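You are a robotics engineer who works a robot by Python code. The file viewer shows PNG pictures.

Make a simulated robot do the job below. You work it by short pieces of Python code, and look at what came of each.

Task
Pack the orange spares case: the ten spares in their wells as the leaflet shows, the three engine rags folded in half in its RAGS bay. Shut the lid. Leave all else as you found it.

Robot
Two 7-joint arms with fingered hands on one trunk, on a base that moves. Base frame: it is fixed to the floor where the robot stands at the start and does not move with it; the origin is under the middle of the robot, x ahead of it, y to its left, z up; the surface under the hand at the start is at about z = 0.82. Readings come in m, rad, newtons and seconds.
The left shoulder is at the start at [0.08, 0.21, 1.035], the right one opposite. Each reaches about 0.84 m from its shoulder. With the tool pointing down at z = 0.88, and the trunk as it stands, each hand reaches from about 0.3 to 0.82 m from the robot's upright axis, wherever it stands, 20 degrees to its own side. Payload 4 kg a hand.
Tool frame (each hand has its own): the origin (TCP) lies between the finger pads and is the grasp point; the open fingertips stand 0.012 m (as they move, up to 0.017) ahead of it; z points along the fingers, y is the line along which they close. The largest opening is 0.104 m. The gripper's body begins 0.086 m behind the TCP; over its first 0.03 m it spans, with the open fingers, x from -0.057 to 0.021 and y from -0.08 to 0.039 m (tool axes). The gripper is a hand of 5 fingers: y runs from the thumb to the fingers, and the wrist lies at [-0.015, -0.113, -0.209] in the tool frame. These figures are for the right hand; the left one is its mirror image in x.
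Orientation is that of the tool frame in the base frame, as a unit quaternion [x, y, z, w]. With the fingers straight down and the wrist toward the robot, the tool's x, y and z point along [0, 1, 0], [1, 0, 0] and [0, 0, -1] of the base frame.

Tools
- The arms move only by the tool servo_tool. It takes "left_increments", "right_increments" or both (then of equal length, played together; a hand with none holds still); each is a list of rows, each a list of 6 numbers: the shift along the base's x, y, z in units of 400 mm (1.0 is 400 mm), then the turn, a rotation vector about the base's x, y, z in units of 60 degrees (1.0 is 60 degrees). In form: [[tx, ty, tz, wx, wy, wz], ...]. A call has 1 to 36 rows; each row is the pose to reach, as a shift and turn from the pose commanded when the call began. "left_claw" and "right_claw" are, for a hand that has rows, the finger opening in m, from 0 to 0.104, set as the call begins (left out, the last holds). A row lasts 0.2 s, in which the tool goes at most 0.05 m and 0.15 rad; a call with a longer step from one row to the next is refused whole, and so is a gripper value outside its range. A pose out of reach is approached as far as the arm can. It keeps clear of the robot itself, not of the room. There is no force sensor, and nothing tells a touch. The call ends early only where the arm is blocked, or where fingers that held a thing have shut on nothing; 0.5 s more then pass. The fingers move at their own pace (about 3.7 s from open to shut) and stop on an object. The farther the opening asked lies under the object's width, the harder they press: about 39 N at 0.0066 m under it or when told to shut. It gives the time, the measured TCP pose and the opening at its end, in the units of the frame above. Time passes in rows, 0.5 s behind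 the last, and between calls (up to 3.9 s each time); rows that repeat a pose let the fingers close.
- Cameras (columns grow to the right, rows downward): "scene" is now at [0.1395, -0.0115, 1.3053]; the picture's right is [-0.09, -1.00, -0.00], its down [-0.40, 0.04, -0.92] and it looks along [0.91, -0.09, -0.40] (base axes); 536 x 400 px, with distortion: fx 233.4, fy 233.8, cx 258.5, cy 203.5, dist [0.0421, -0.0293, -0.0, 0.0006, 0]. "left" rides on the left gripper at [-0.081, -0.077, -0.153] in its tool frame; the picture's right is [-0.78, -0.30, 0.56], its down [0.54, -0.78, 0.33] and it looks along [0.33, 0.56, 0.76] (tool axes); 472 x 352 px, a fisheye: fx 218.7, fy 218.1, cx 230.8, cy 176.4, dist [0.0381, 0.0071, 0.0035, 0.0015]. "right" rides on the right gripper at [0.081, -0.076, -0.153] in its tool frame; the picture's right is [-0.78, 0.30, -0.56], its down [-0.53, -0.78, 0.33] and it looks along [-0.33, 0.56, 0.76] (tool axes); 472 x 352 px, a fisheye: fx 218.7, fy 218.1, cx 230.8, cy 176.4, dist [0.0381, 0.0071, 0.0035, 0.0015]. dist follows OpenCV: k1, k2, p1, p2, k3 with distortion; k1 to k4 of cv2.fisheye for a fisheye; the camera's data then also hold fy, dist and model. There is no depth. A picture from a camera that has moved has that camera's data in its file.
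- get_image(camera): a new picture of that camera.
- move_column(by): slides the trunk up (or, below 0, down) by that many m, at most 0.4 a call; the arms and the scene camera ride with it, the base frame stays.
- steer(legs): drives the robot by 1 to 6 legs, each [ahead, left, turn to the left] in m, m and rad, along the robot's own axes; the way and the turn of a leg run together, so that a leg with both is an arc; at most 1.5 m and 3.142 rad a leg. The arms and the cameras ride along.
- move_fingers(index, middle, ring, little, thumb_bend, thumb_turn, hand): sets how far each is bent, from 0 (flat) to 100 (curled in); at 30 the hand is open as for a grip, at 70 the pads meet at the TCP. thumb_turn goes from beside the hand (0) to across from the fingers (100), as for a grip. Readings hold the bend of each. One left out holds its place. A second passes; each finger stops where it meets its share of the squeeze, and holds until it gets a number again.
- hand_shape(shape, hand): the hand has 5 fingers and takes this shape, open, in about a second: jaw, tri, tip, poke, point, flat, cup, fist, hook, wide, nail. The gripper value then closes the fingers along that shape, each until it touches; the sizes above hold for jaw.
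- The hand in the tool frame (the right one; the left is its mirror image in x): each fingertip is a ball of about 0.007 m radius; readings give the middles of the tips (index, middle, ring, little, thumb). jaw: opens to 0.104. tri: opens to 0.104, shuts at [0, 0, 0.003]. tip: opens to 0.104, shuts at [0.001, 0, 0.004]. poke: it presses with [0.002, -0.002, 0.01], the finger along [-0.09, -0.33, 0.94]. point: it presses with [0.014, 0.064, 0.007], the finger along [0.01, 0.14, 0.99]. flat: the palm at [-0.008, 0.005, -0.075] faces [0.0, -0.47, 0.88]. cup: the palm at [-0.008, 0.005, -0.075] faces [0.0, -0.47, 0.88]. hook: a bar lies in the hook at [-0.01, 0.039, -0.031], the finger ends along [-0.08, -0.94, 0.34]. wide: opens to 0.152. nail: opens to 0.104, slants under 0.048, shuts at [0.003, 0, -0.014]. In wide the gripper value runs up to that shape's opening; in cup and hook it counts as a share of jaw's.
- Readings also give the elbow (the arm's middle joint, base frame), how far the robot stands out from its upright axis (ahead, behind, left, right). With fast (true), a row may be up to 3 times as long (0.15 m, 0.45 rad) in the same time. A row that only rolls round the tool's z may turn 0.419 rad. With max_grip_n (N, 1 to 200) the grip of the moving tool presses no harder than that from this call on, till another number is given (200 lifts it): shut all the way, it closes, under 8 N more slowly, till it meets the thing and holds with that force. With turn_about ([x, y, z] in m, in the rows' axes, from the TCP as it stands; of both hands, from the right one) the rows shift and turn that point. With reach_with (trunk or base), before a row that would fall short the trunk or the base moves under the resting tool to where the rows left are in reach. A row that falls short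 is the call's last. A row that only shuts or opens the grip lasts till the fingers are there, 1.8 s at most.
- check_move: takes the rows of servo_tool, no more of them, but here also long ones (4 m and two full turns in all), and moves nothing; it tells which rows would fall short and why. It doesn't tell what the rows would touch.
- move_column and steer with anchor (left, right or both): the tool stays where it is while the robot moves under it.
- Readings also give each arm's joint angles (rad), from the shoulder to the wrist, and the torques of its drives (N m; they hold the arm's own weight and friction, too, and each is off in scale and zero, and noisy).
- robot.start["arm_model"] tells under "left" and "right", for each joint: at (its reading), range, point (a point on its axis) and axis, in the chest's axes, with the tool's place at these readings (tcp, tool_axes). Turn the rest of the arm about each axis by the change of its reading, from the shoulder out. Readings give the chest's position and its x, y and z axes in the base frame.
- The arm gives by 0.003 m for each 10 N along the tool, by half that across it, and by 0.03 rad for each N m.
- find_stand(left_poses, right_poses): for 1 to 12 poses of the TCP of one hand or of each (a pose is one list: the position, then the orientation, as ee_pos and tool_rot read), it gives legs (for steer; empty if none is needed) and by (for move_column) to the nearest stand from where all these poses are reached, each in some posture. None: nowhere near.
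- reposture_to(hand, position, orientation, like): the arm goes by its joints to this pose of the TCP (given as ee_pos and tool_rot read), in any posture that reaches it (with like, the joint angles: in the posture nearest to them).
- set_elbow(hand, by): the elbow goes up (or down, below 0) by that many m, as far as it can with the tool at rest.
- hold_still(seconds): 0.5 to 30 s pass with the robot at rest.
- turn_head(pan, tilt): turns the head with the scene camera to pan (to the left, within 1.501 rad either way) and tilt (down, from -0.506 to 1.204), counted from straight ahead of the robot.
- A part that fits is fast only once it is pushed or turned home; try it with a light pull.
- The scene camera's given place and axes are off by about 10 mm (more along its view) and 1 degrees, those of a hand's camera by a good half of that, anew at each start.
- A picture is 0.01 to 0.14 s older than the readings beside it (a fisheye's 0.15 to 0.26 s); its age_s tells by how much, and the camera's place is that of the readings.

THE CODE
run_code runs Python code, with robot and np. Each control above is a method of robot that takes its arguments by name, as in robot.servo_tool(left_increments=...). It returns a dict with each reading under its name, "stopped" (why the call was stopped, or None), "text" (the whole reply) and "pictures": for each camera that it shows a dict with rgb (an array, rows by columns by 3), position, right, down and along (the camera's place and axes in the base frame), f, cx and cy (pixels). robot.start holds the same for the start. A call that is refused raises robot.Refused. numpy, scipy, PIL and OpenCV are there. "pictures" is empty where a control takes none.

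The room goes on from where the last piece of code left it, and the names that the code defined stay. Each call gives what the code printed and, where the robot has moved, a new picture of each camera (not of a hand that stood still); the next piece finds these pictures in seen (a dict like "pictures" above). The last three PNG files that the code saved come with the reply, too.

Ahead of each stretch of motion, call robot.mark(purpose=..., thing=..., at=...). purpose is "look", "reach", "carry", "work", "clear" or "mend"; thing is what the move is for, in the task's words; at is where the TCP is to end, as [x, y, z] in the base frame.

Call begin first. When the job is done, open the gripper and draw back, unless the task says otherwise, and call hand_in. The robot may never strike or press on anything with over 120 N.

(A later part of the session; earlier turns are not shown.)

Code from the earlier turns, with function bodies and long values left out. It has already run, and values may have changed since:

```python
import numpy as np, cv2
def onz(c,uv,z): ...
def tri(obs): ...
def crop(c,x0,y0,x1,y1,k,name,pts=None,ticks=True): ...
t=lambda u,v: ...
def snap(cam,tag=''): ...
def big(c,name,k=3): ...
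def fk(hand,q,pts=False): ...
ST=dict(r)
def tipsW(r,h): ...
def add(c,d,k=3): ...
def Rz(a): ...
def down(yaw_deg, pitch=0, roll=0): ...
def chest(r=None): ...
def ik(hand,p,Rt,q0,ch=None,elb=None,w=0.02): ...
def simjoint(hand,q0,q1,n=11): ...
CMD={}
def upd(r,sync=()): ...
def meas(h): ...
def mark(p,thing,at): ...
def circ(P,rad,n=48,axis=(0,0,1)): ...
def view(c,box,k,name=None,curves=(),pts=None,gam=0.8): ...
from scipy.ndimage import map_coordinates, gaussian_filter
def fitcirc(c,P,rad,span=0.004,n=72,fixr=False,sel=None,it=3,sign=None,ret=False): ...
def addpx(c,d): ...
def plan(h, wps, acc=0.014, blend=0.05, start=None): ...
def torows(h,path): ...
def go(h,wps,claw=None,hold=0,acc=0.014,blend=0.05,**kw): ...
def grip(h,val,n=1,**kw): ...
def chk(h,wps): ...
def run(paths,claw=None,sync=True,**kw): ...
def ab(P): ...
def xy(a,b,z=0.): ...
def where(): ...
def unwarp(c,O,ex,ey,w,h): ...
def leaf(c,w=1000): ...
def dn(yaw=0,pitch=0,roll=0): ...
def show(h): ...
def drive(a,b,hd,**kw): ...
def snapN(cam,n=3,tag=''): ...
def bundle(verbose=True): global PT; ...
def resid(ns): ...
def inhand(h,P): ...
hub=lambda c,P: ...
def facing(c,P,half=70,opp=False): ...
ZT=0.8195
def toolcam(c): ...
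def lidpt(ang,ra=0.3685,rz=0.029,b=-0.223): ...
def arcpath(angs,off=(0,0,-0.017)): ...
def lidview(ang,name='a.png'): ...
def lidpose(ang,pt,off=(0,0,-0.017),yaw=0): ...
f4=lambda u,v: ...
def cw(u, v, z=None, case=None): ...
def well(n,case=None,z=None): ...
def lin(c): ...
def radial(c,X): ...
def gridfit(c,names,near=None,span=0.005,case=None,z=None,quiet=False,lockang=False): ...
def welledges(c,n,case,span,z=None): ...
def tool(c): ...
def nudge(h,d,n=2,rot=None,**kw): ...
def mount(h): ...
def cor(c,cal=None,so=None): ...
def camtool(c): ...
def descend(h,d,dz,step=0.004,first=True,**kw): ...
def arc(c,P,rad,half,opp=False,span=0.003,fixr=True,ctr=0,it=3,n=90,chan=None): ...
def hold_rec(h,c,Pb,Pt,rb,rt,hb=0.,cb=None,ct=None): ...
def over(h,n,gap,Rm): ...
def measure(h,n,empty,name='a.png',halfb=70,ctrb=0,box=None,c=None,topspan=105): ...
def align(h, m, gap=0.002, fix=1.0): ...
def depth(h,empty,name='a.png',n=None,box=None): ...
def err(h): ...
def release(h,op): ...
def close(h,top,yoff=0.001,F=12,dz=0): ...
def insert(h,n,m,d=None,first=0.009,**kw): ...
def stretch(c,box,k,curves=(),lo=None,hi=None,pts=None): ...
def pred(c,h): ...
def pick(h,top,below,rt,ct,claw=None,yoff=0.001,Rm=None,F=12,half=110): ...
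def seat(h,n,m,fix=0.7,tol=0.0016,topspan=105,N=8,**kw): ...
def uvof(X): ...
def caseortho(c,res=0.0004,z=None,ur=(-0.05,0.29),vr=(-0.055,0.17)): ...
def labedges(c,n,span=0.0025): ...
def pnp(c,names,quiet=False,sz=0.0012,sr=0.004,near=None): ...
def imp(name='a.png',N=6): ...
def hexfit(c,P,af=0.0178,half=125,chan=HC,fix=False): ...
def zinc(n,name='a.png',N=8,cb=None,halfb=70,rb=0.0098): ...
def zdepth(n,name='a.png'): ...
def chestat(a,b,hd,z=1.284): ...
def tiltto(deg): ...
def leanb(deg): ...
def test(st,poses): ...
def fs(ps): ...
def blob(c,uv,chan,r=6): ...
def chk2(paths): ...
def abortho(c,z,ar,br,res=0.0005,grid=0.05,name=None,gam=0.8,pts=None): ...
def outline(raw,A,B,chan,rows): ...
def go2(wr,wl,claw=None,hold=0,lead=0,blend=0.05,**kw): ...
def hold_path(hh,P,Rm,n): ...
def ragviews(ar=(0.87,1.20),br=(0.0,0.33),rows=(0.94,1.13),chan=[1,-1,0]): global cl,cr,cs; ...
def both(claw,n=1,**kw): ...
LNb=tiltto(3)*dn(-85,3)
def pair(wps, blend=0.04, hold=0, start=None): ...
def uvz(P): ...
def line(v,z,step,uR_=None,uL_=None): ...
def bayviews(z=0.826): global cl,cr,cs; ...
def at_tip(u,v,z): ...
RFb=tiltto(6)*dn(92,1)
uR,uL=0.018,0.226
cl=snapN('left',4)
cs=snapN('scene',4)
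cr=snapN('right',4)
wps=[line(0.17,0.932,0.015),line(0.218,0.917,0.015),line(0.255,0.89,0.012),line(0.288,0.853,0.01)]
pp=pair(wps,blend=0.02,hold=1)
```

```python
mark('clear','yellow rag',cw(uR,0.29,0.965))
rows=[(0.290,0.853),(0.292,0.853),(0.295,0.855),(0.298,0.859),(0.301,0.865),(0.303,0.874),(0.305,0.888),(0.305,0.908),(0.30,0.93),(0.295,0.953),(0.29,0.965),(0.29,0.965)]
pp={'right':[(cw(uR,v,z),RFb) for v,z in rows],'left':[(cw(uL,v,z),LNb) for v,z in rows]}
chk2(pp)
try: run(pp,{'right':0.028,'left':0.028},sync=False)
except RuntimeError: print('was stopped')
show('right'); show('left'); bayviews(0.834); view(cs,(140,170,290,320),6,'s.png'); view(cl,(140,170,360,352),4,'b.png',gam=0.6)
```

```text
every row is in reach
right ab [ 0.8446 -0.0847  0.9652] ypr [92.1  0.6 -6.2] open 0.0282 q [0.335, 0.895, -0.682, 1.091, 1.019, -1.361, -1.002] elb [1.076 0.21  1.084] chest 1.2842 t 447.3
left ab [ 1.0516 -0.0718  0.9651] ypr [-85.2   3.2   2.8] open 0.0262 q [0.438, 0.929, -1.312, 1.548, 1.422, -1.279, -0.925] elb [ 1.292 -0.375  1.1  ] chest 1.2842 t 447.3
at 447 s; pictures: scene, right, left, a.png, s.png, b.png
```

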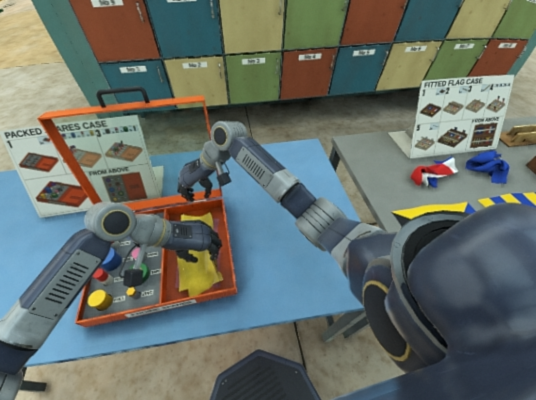

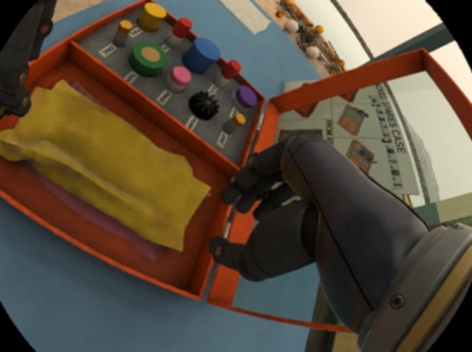

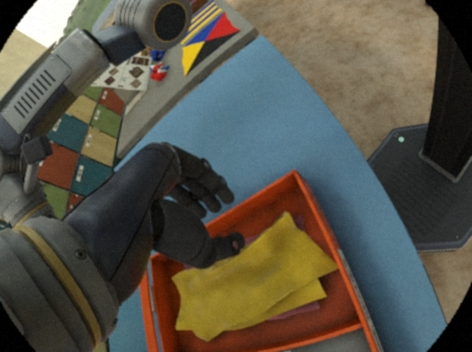

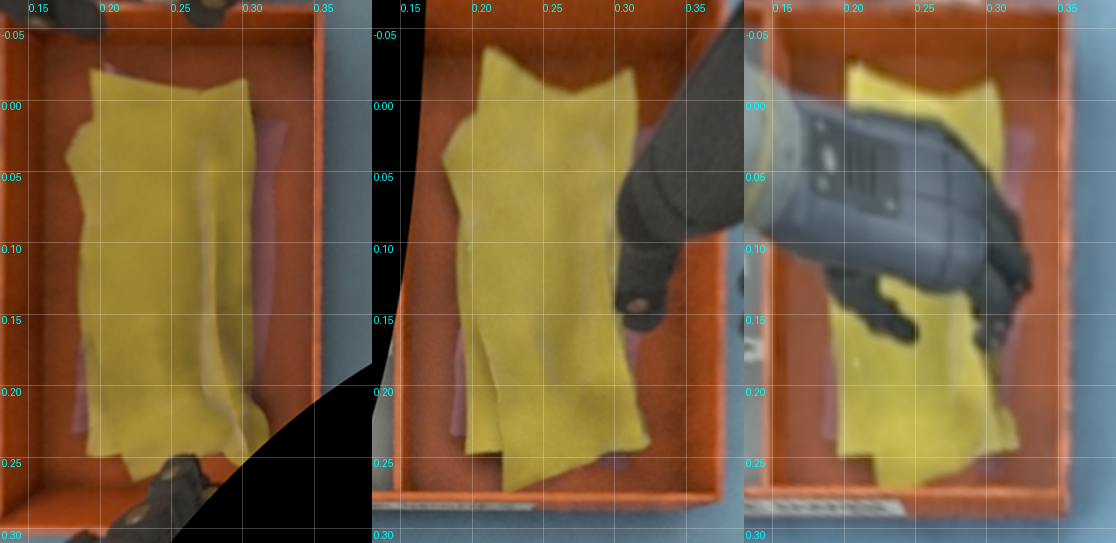

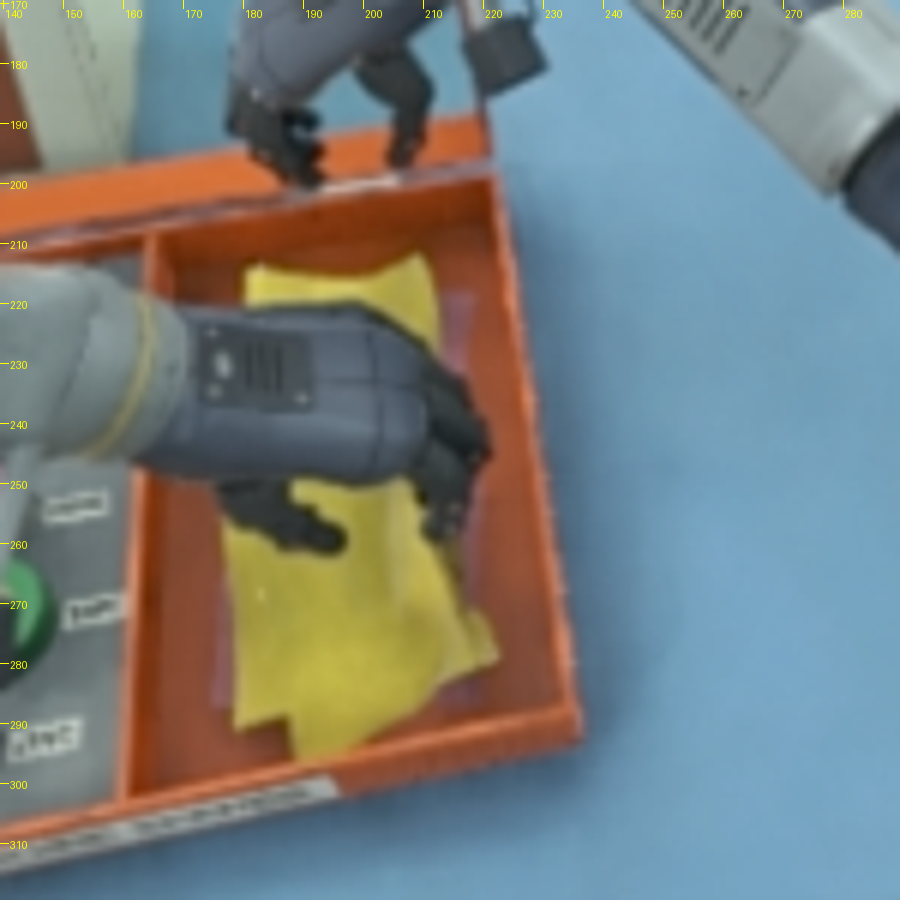

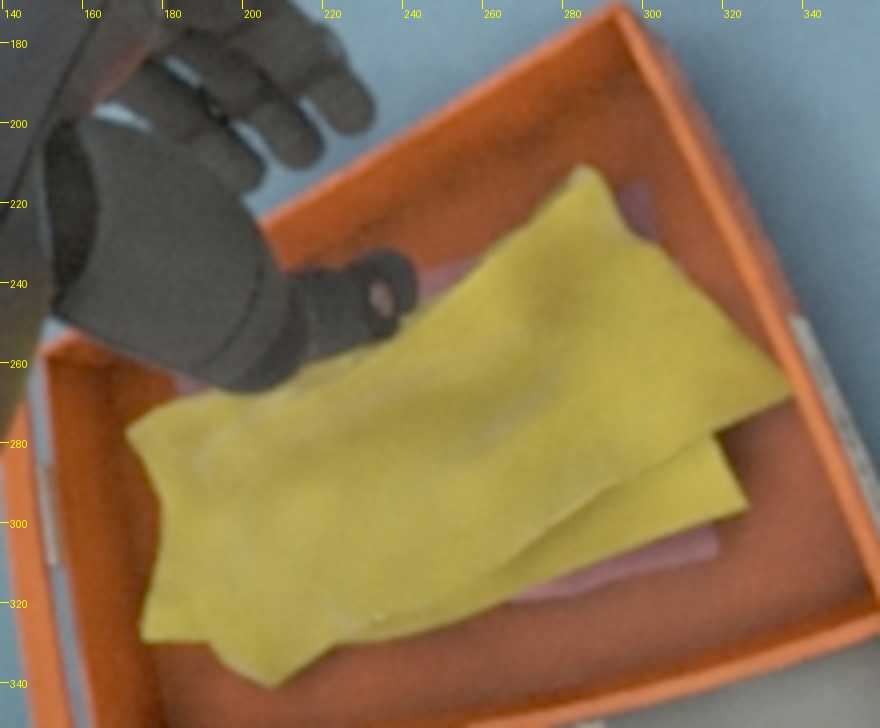

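```python
cl=snapN('left',10); cr=snapN('right',10)
def enh(c,box,k,name):
    im=np.asarray(c['rgb']).astype(float); g=im.mean(2); hp=g-gaussian_filter(g,5); o=np.clip(255*(im/255)**0.7+5*gaussian_filter(hp,0.6)[...,None],0,255).astype('uint8')
    d=dict(c); d['rgb']=o; return crop(d,*box,k,name)
enh(cr,(0,60,230,280),4,'a.png'); enh(cl,(160,200,350,352),5,'b.png')
for a_,b_ in (((210,188),(174.5,329.5)),((182,157),(207,341)),((192,172),(191,330))):
    P,res=tri([(cor(cr),np.array(a_,float)),(cor(cl),np.array(b_,float))]); print(uvz(P),res)
```

```text
[[-0.01   0.209  0.856]] [array([ 0.1, -0. ]), array([ 0., -0.])]
[[0.041 0.18  0.836]] [array([ 0.1, -0.1]), array([ 0.1, -0.1])]
[[0.023 0.202 0.85 ]] [array([-1. ,  0.4]), array([-0.6,  0.7])]
at 447 s; pictures: a.png, b.png
```

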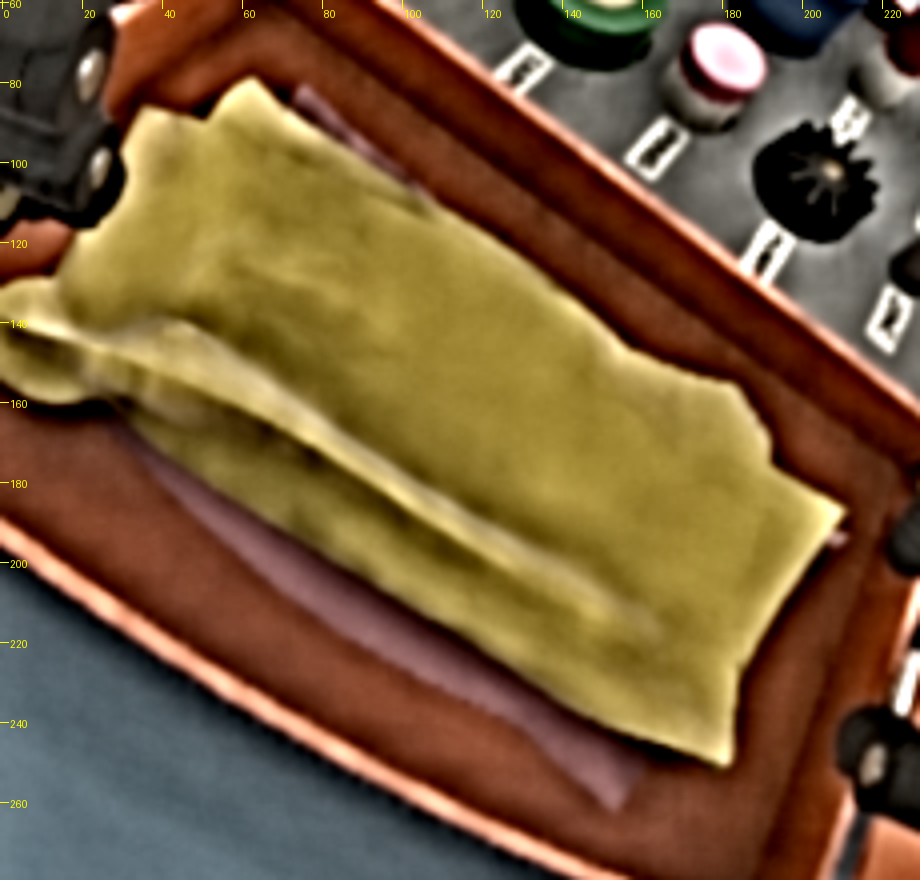

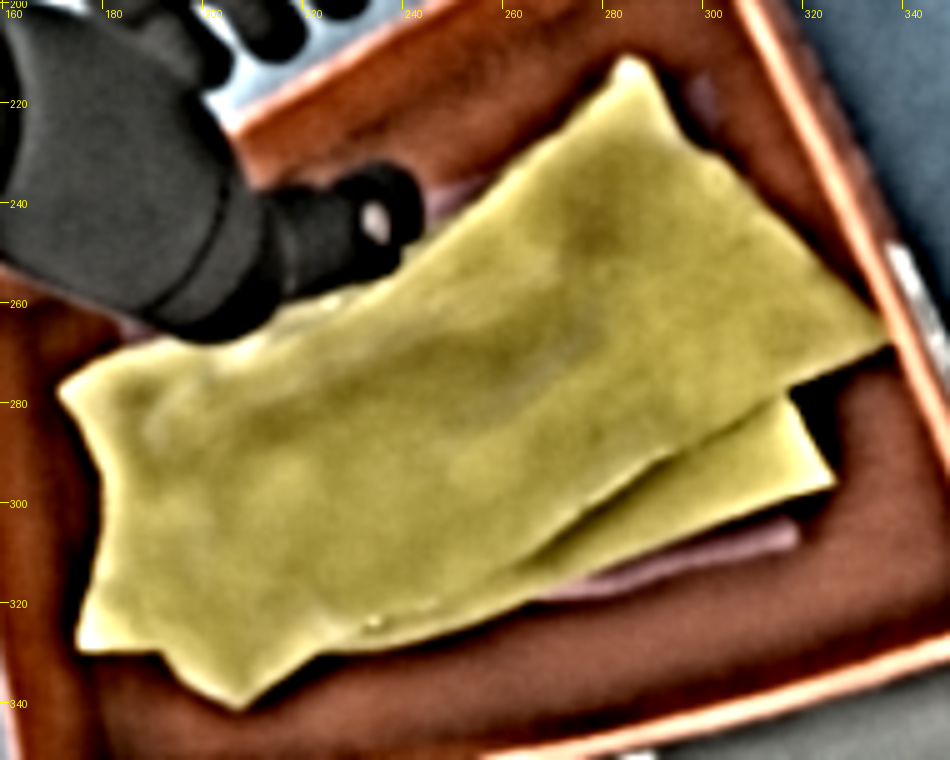

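```python
Ra=tiltto(2)*dn(-86,11); Rd=tiltto(7)*dn(93,-13)
tA=np.array([0,-0.050,0.0026]); tD=np.array([0.0065,0.0475,0.0042])
A_=lambda u,v,z: cw(u,v,z)-Ra.apply(tA); D_=lambda u,v,z: cw(u,v,z)-Rd.apply(tD)
print(uvz(A_(0.226,0.203,0.836)+Ra.apply(np.array([[-0.006,0.048,0.004],[0.011,0.048,0.004]]))),uvz(D_(0.075,0.205,0.84)+Rd.apply(np.array([[-0.011,0.048,0.004],[-0.028,0.048,0],[0,-0.05,0.003]]))))
pp=go2([(D_(0.075,0.206,0.885),Rd,0.018),(D_(0.075,0.206,0.842),None,0.008)],[(A_(0.226,0.203,0.885),Ra,0.018),(A_(0.226,0.203,0.837),None,0.008)],blend=0.01,hold=1)
chk2(pp); print(len(pp['right']))
mark('mend','yellow rag',D_(0.04,0.212,0.842))
run(pp,{'right':0.082,'left':0.084},sync=False); print(err('right'),err('left'))
print(uvz(tipsW(ST,'right')),uvz(tipsW(ST,'left'))); bayviews(0.834); view(cl,(140,150,360,352),4,'b.png',gam=0.6); view(cr,(0,30,300,330),3,'s.png',gam=0.5)
```

```text
[[0.232 0.299 0.853]
 [0.215 0.299 0.854]] [[0.058 0.205 0.842]
 [0.041 0.204 0.848]
 [0.072 0.3   0.864]]
every row is in reach
13
[-0.866   0.261  -0.1476] [-0.694   0.6514 -0.1036]
[[0.074 0.206 0.842]
 [0.056 0.206 0.844]
 [0.04  0.204 0.849]
 [0.028 0.2   0.867]
 [0.071 0.3   0.866]] [[0.231 0.301 0.855]
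 [0.212 0.301 0.855]
 [0.197 0.302 0.859]
 [0.182 0.296 0.874]
 [0.226 0.203 0.836]]
at 450 s; pictures: scene, right, left, a.png, b.png, s.png
```

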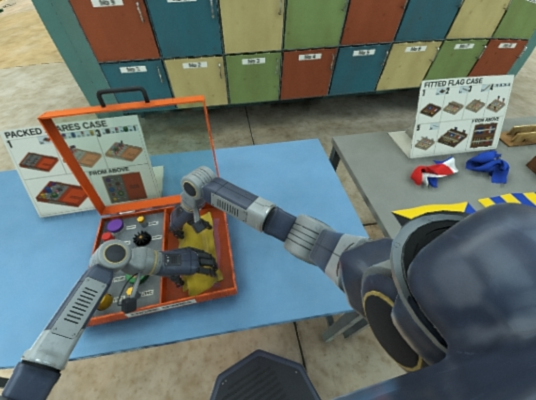

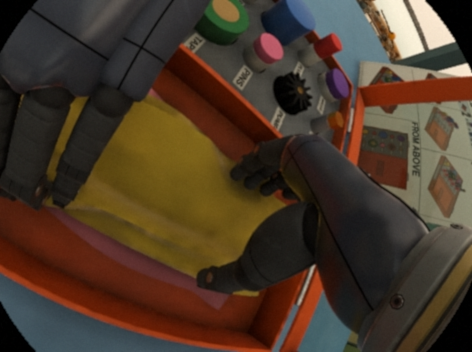

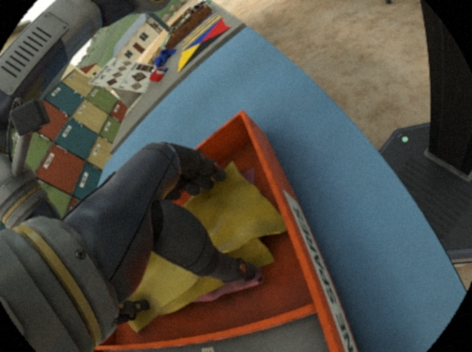

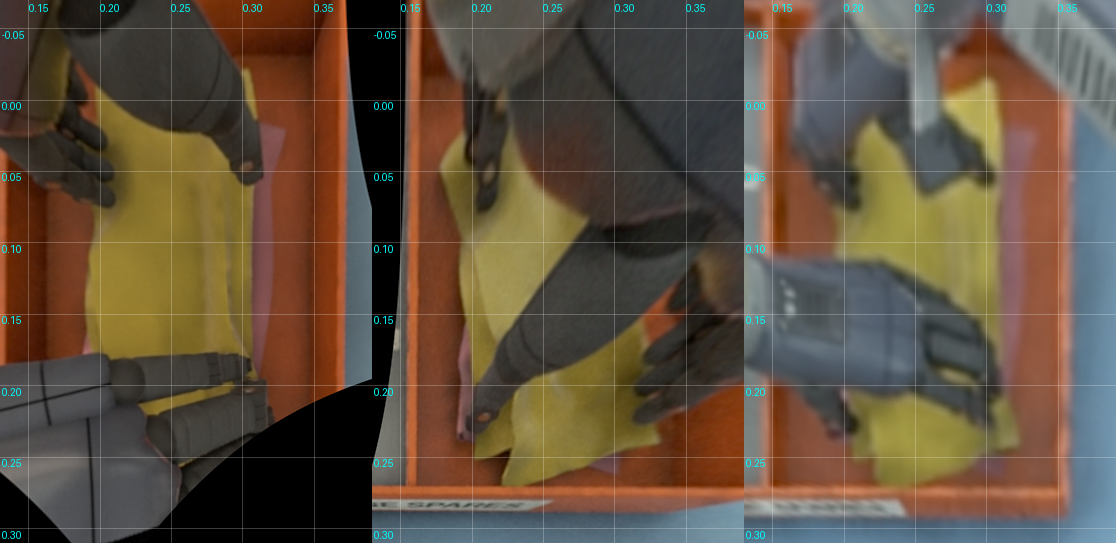

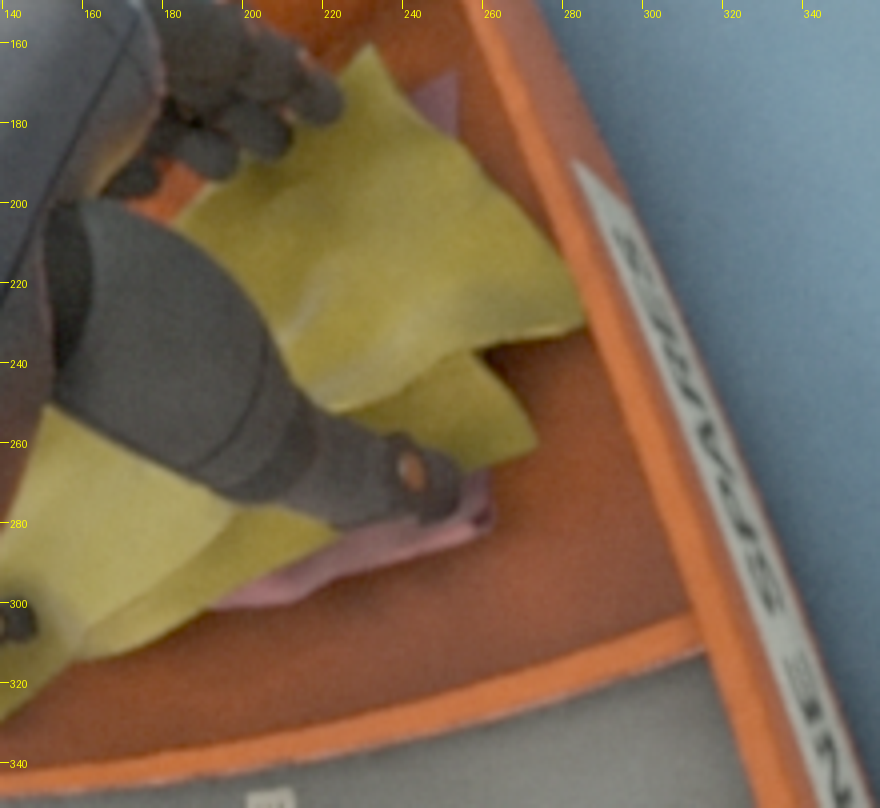

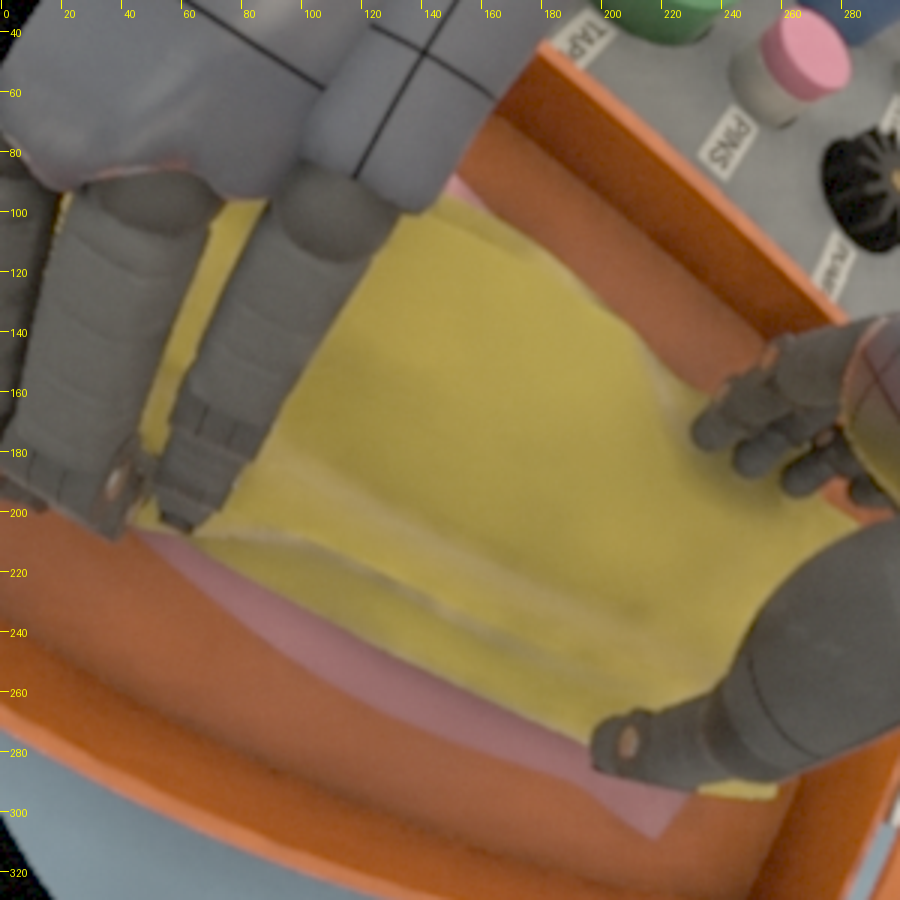

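```python
pa=A_(0.226,0.204,0.8305); d0=D_(0.075,0.206,0.8335); d1=D_(0.04,0.213,0.8335)
pd=[(D_(0.075,0.206,0.838),Rd),(d0,Rd),(d0,Rd)]+plan('right',[(d1,None,0.007)],start=(d0,Rd)); pd.append(pd[-1])
run({'right':pd,'left':[(A_(0.226,0.204,0.833),Ra),(pa,Ra)]},sync=False); print(err('right'),err('left'))
print(uvz(tipsW(ST,'right'))[0],uvz(tipsW(ST,'left'))[4]); bayviews(0.834); view(cl,(100,150,320,352),4,'b.png',gam=0.6); view(cr,(0,30,300,330),3,'s.png',gam=0.5)
```

```text
left off by [-0.001  -0.0002  0.0042] 0.014453199029741072
[ 1.4258 -1.146   1.8524] [-1.0063 -0.2308  4.1964]
[0.04  0.211 0.835] [0.225 0.203 0.835]
at 453 s; pictures: scene, right, left, a.png, b.png, s.png
```

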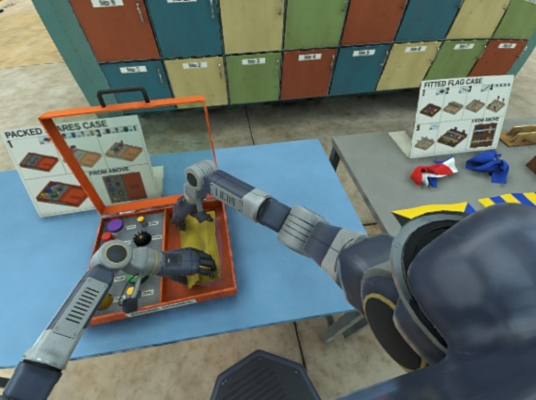

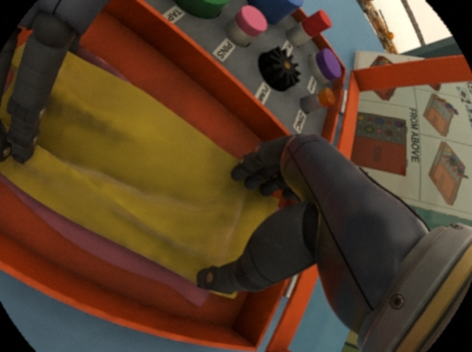

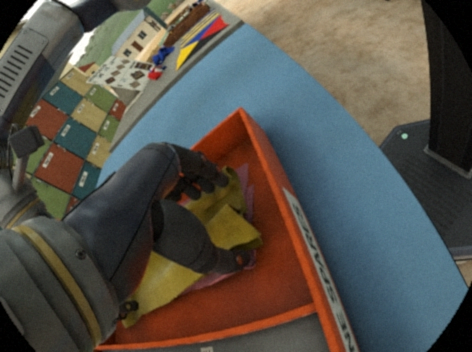

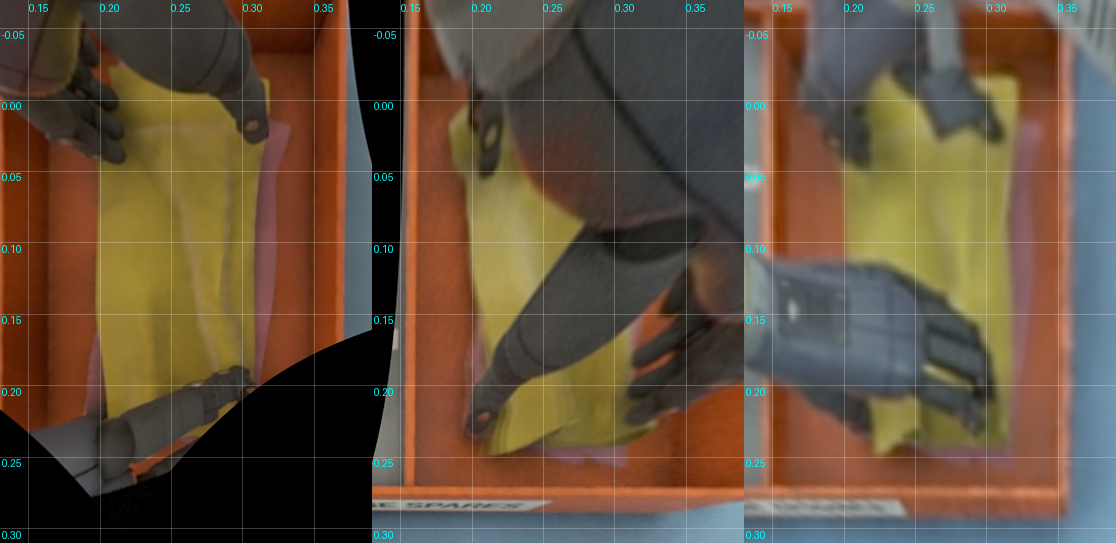

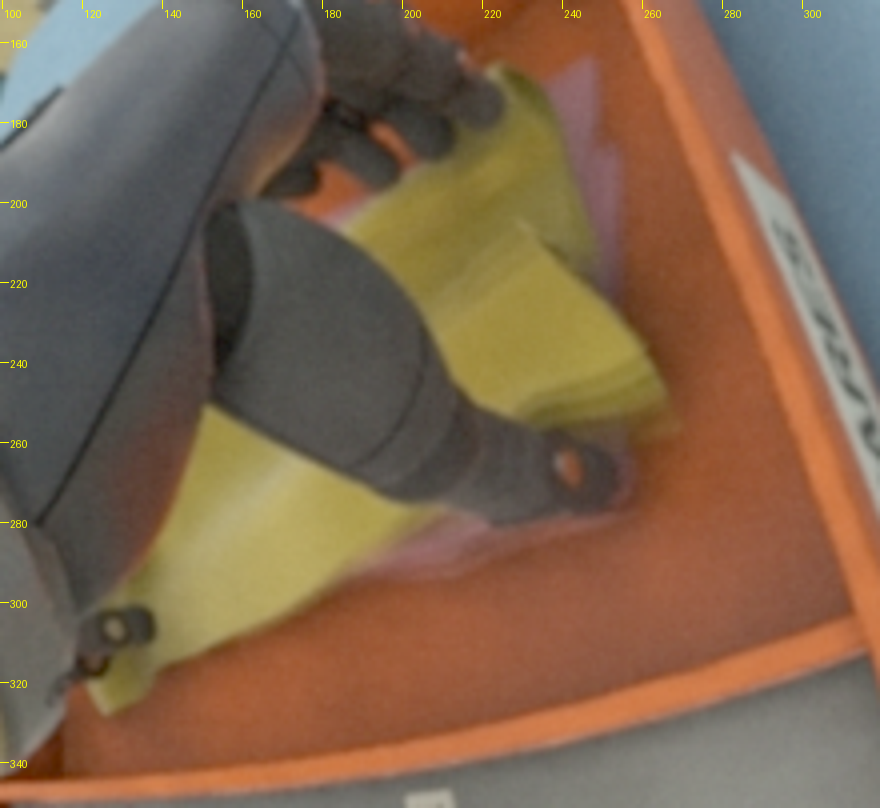

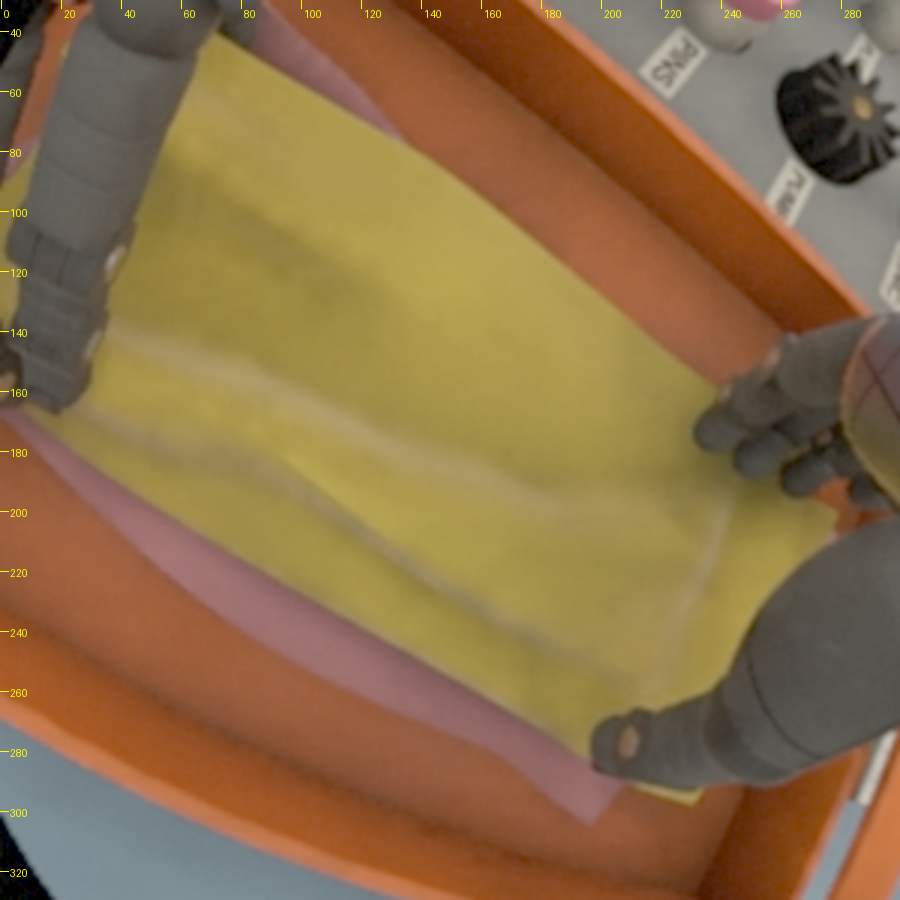

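```python
RFw=tiltto(2)*dn(90,0.5); LNw=tiltto(1)*dn(-88,1.2)
pR,pL=CMD['right'][0],CMD['left'][0]
pp=go2([(pR+[0,0,0.07],None,0.018),(xy(0.90,-0.07,1.0),RFw,0.03)],[(pL+[0,0,0.07],None,0.018),(xy(1.115,-0.07,1.0),LNw,0.03)],hold=1)
chk2(pp); mark('clear','yellow rag',xy(0.90,-0.07,1.0))
run(pp); show('right'); show('left'); bayviews(0.834); cl=snapN('left',6); cr=snapN('right',6)
enh(cr,(20,80,250,300),4,'b.png')
for uv in ((0,384),(22,386),(46,384)): print(ab(onz(cor(cs),uv,0.03)).round(2))
view(cs,(0,170,300,400),3,'s.png')
```

```text
every row is in reach
STOPPED: stopped in row 4 (left hand): the held thing left the tool; the commanded pose is now the measured one
time_s: 454.6
left_ee_pos: [1.0604, 0.0272, 0.8896]
left_tool_rot: [-0.097, 0.991, 0.094, -0.026]
left_opening: 0.0848
left_shape: jaw
left_bend: [38.0, 38.0, 38.0, 42.0, 38.0, 99.0]
left_fingertips: [[-0.0063, 0.0477, 0.0045], [0.0106, 0.0488, 0.0045], [0.0272, 0.0491, 0.0003], [0.0422, 0.045, -0.0133], [0.0001, -0.0506, 0.0027]]
left_joint angles: [0.581, 0.754, -1.342, 1.354, 1.52, -1.253, -1.328]
left_joint torques: [0.27, 9.35, 4.15, 3.08, 1.09, 0.29, -0.18]
left_elbow: [1.376, -0.193, 1.062]
right_ee_pos: [0.8717, -0.0036, 0.8933]
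right_tool_rot: [0.988, 0.083, -0.074, -0.111]
right_open
right off by [-0.0299 -0.0491 -0.1067] 0.26284624471707346
left off by [-0.0544 -0.0457 -0.1104] 0.1743620028944044
Traceback (most recent call last):
  File "code159", line 6, in <module>
    run(pp); show('right'); show('left'); bayviews(0.834); cl=snapN('left',6); cr=snapN('right',6)
    ~~~^^^^
  File "code16", line 4, in run
    r=_run(paths,claw,**kw)
  File "code12", line 60, in run
    if r['stopped']: raise RuntimeError('stopped')
                     ^^^^^^^^^^^^^^^^^^^^^^^^^^^^^
RuntimeError: stopped
at 455 s; pictures: scene, right, left
```

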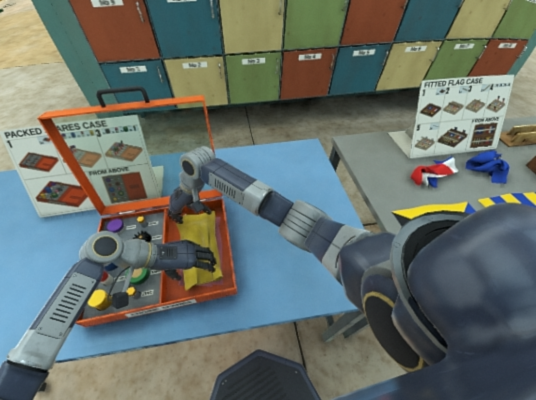

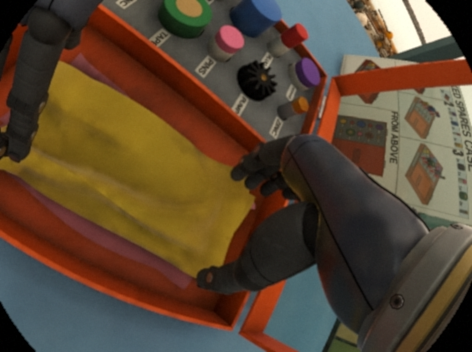

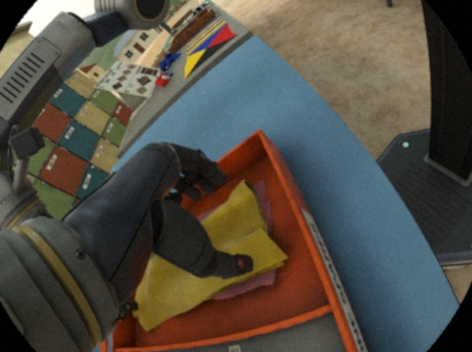

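```python
pR,pL=CMD['right'][0],CMD['left'][0]
pp=go2([(pR+[0,0,0.03],None,0.02),(xy(0.90,-0.07,1.0),RFw,0.03)],[(pL+[0,0,0.03],None,0.02),(xy(1.115,-0.07,1.0),LNw,0.03)],hold=1)
chk2(pp)
run(pp,{'right':0.066,'left':0.066}); show('right'); show('left'); bayviews(0.834); cl=snapN('left',6); cr=snapN('right',6)
enh(cr,(20,80,250,300),4,'b.png')
for uv in ((0,384),(22,386),(46,384)): print(ab(onz(cor(cs),uv,0.03)).round(2))
view(cs,(0,170,300,400),3,'s.png')
```

```text
every row is in reach
right err mm [-0.3  0.2  0. ]
left err mm [0.1 0.2 0.5]
right ab [ 0.8998 -0.0697  1.    ] ypr [89.9  0.6 -2.1] open 0.0662 q [0.384, 0.812, -0.646, 1.37, 0.976, -1.543, -0.799] elb [1.094 0.22  1.065] chest 1.2834 t 456.6
left ab [ 1.1151 -0.0698  1.0005] ypr [-88.2   1.2   1.2] open 0.0672 q [0.525, 0.942, -1.337, 1.799, 1.426, -1.395, -0.766] elb [ 1.307 -0.39   1.103] chest 1.2834 t 456.6
[[ 1.14 -1.3   0.03]]
[[ 1.15 -1.17  0.03]]
[[ 1.15 -1.04  0.03]]
at 457 s; pictures: scene, right, left, a.png, b.png, s.png
```

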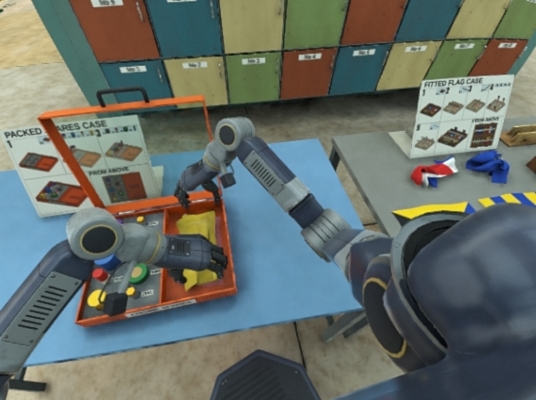

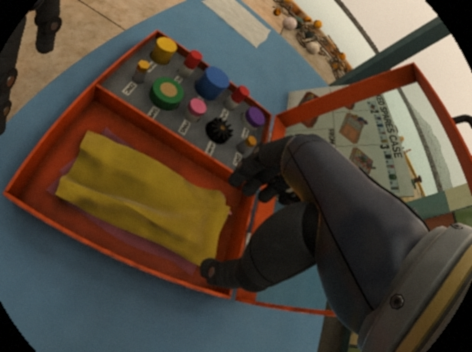

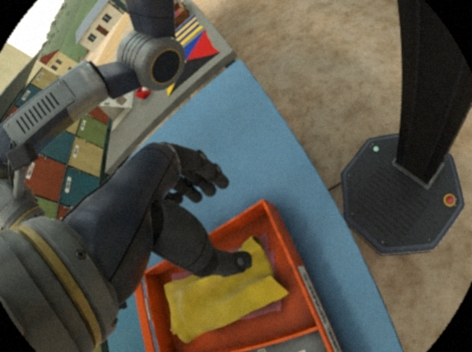

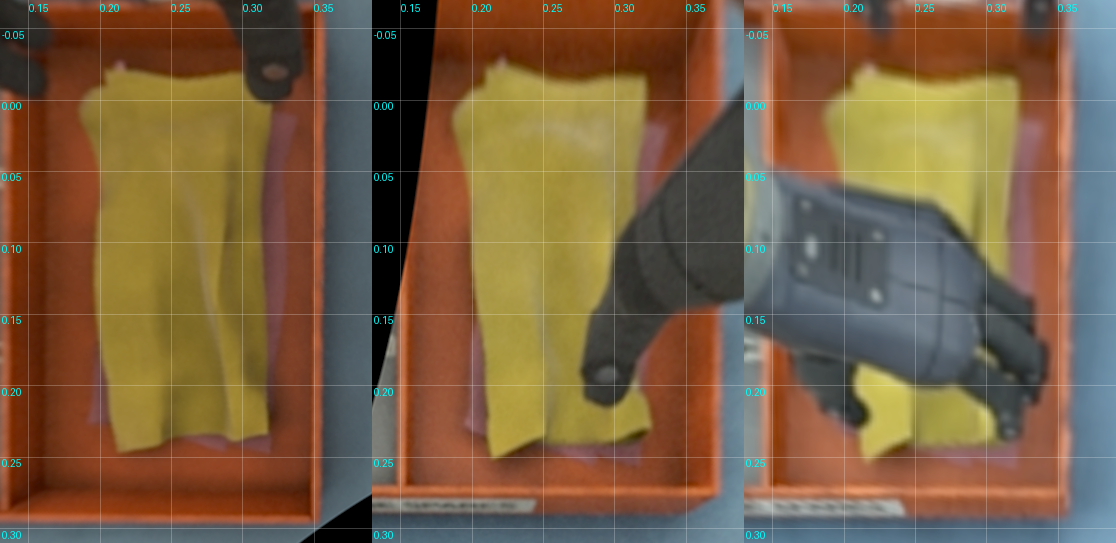

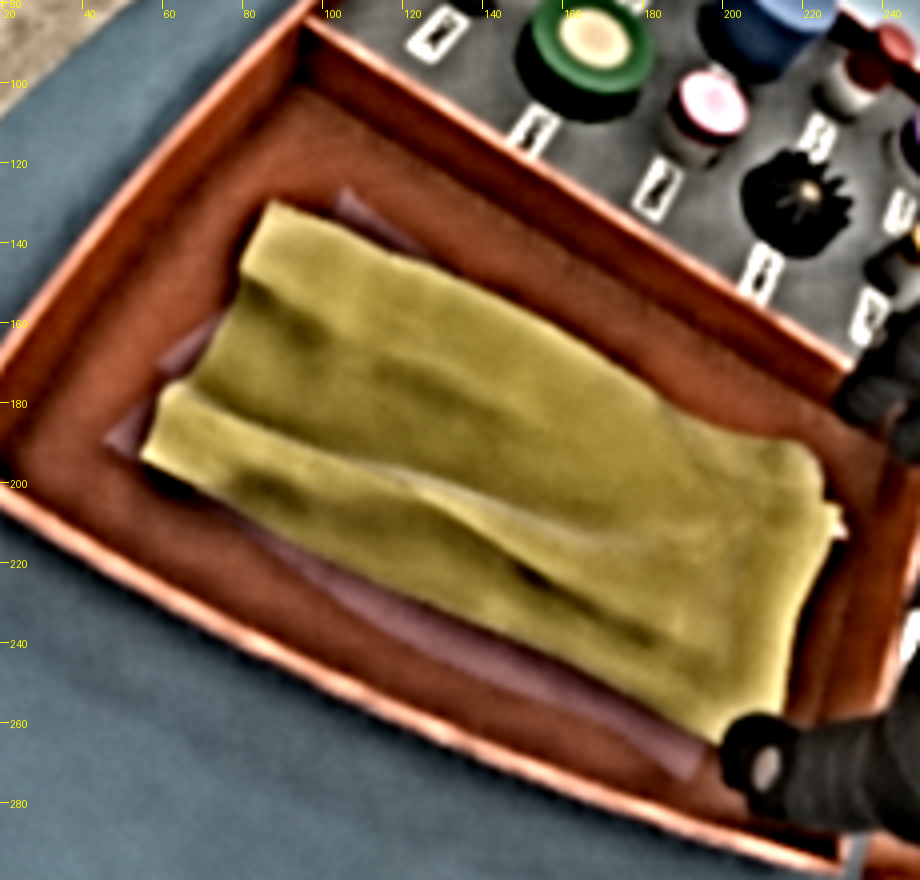

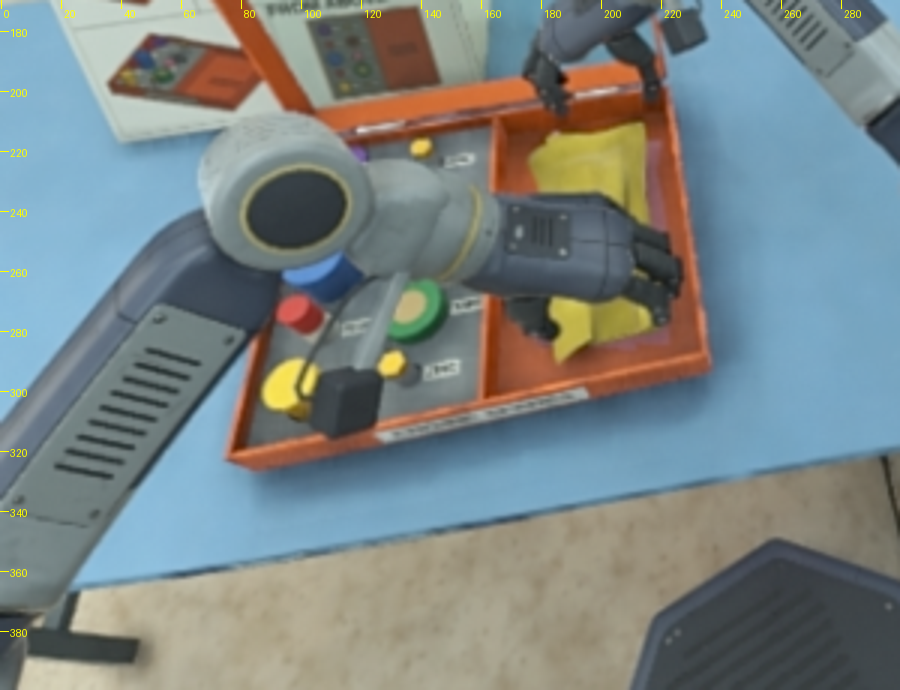

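```python
mark('reach','white rag',xy(0.935,-0.9,0.83))
drive(1.47,-0.80,20); STAND=6; show('right'); show('left')
WCH=[1,0,-0.85]
ragviews((0.86,1.21),(-1.07,-0.73),(0.93,1.04,1.15),WCH)
im,raw,A,B=abortho(cs,ZT+0.001,(0.86,1.21),(-1.07,-0.73),0.0005,name='s.png',gam=0.8); outline(raw,A,B,WCH,(0.93,1.04,1.15))
```

```text
stand a,b [ 1.463  -0.7976] heading 199.11345112726482
head pan, tilt: [-0.497, 0.899]
right ab [ 0.9123 -0.8921  1.0002] ypr [89.2  0.5 -2.1] open 0.0662 q [0.384, 0.812, -0.646, 1.37, 0.976, -1.543, -0.799] elb [ 1.111 -0.606  1.065] chest 1.2834 t 461.2
left ab [ 1.1275 -0.8953  1.    ] ypr [-88.9   1.2   1.2] open 0.0672 q [0.527, 0.941, -1.337, 1.798, 1.426, -1.393, -0.768] elb [ 1.315 -1.219  1.103] chest 1.2834 t 461.2
a 0.93 b -1.0292 -0.7688 mid -0.899 w 0.2604
a 1.04 b -1.0376 -0.77 mid -0.9038 w 0.2676
a 1.15 b -1.046 -0.8282 mid -0.9371 w 0.2178
mid col -0.9 0.8912 1.2098
a 0.93 b -1.025 -0.7412 mid -0.8831 w 0.2838
a 1.04 b -1.0334 -0.7304 mid -0.8819 w 0.303
a 1.15 b -1.0412 -0.7808 mid -0.911 w 0.2604
mid col -0.9 0.8942 1.2098
a 0.93 b -1.07 -0.7715 mid -0.9208 w 0.2985
a 1.04 b -1.0335 -0.771 mid -0.9023 w 0.2625
a 1.15 b -1.041 -0.7845 mid -0.9128 w 0.2565
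mid col -0.9 0.8985 1.2095
at 461 s; pictures: scene, right, left, a.png, b.png, s.png
```

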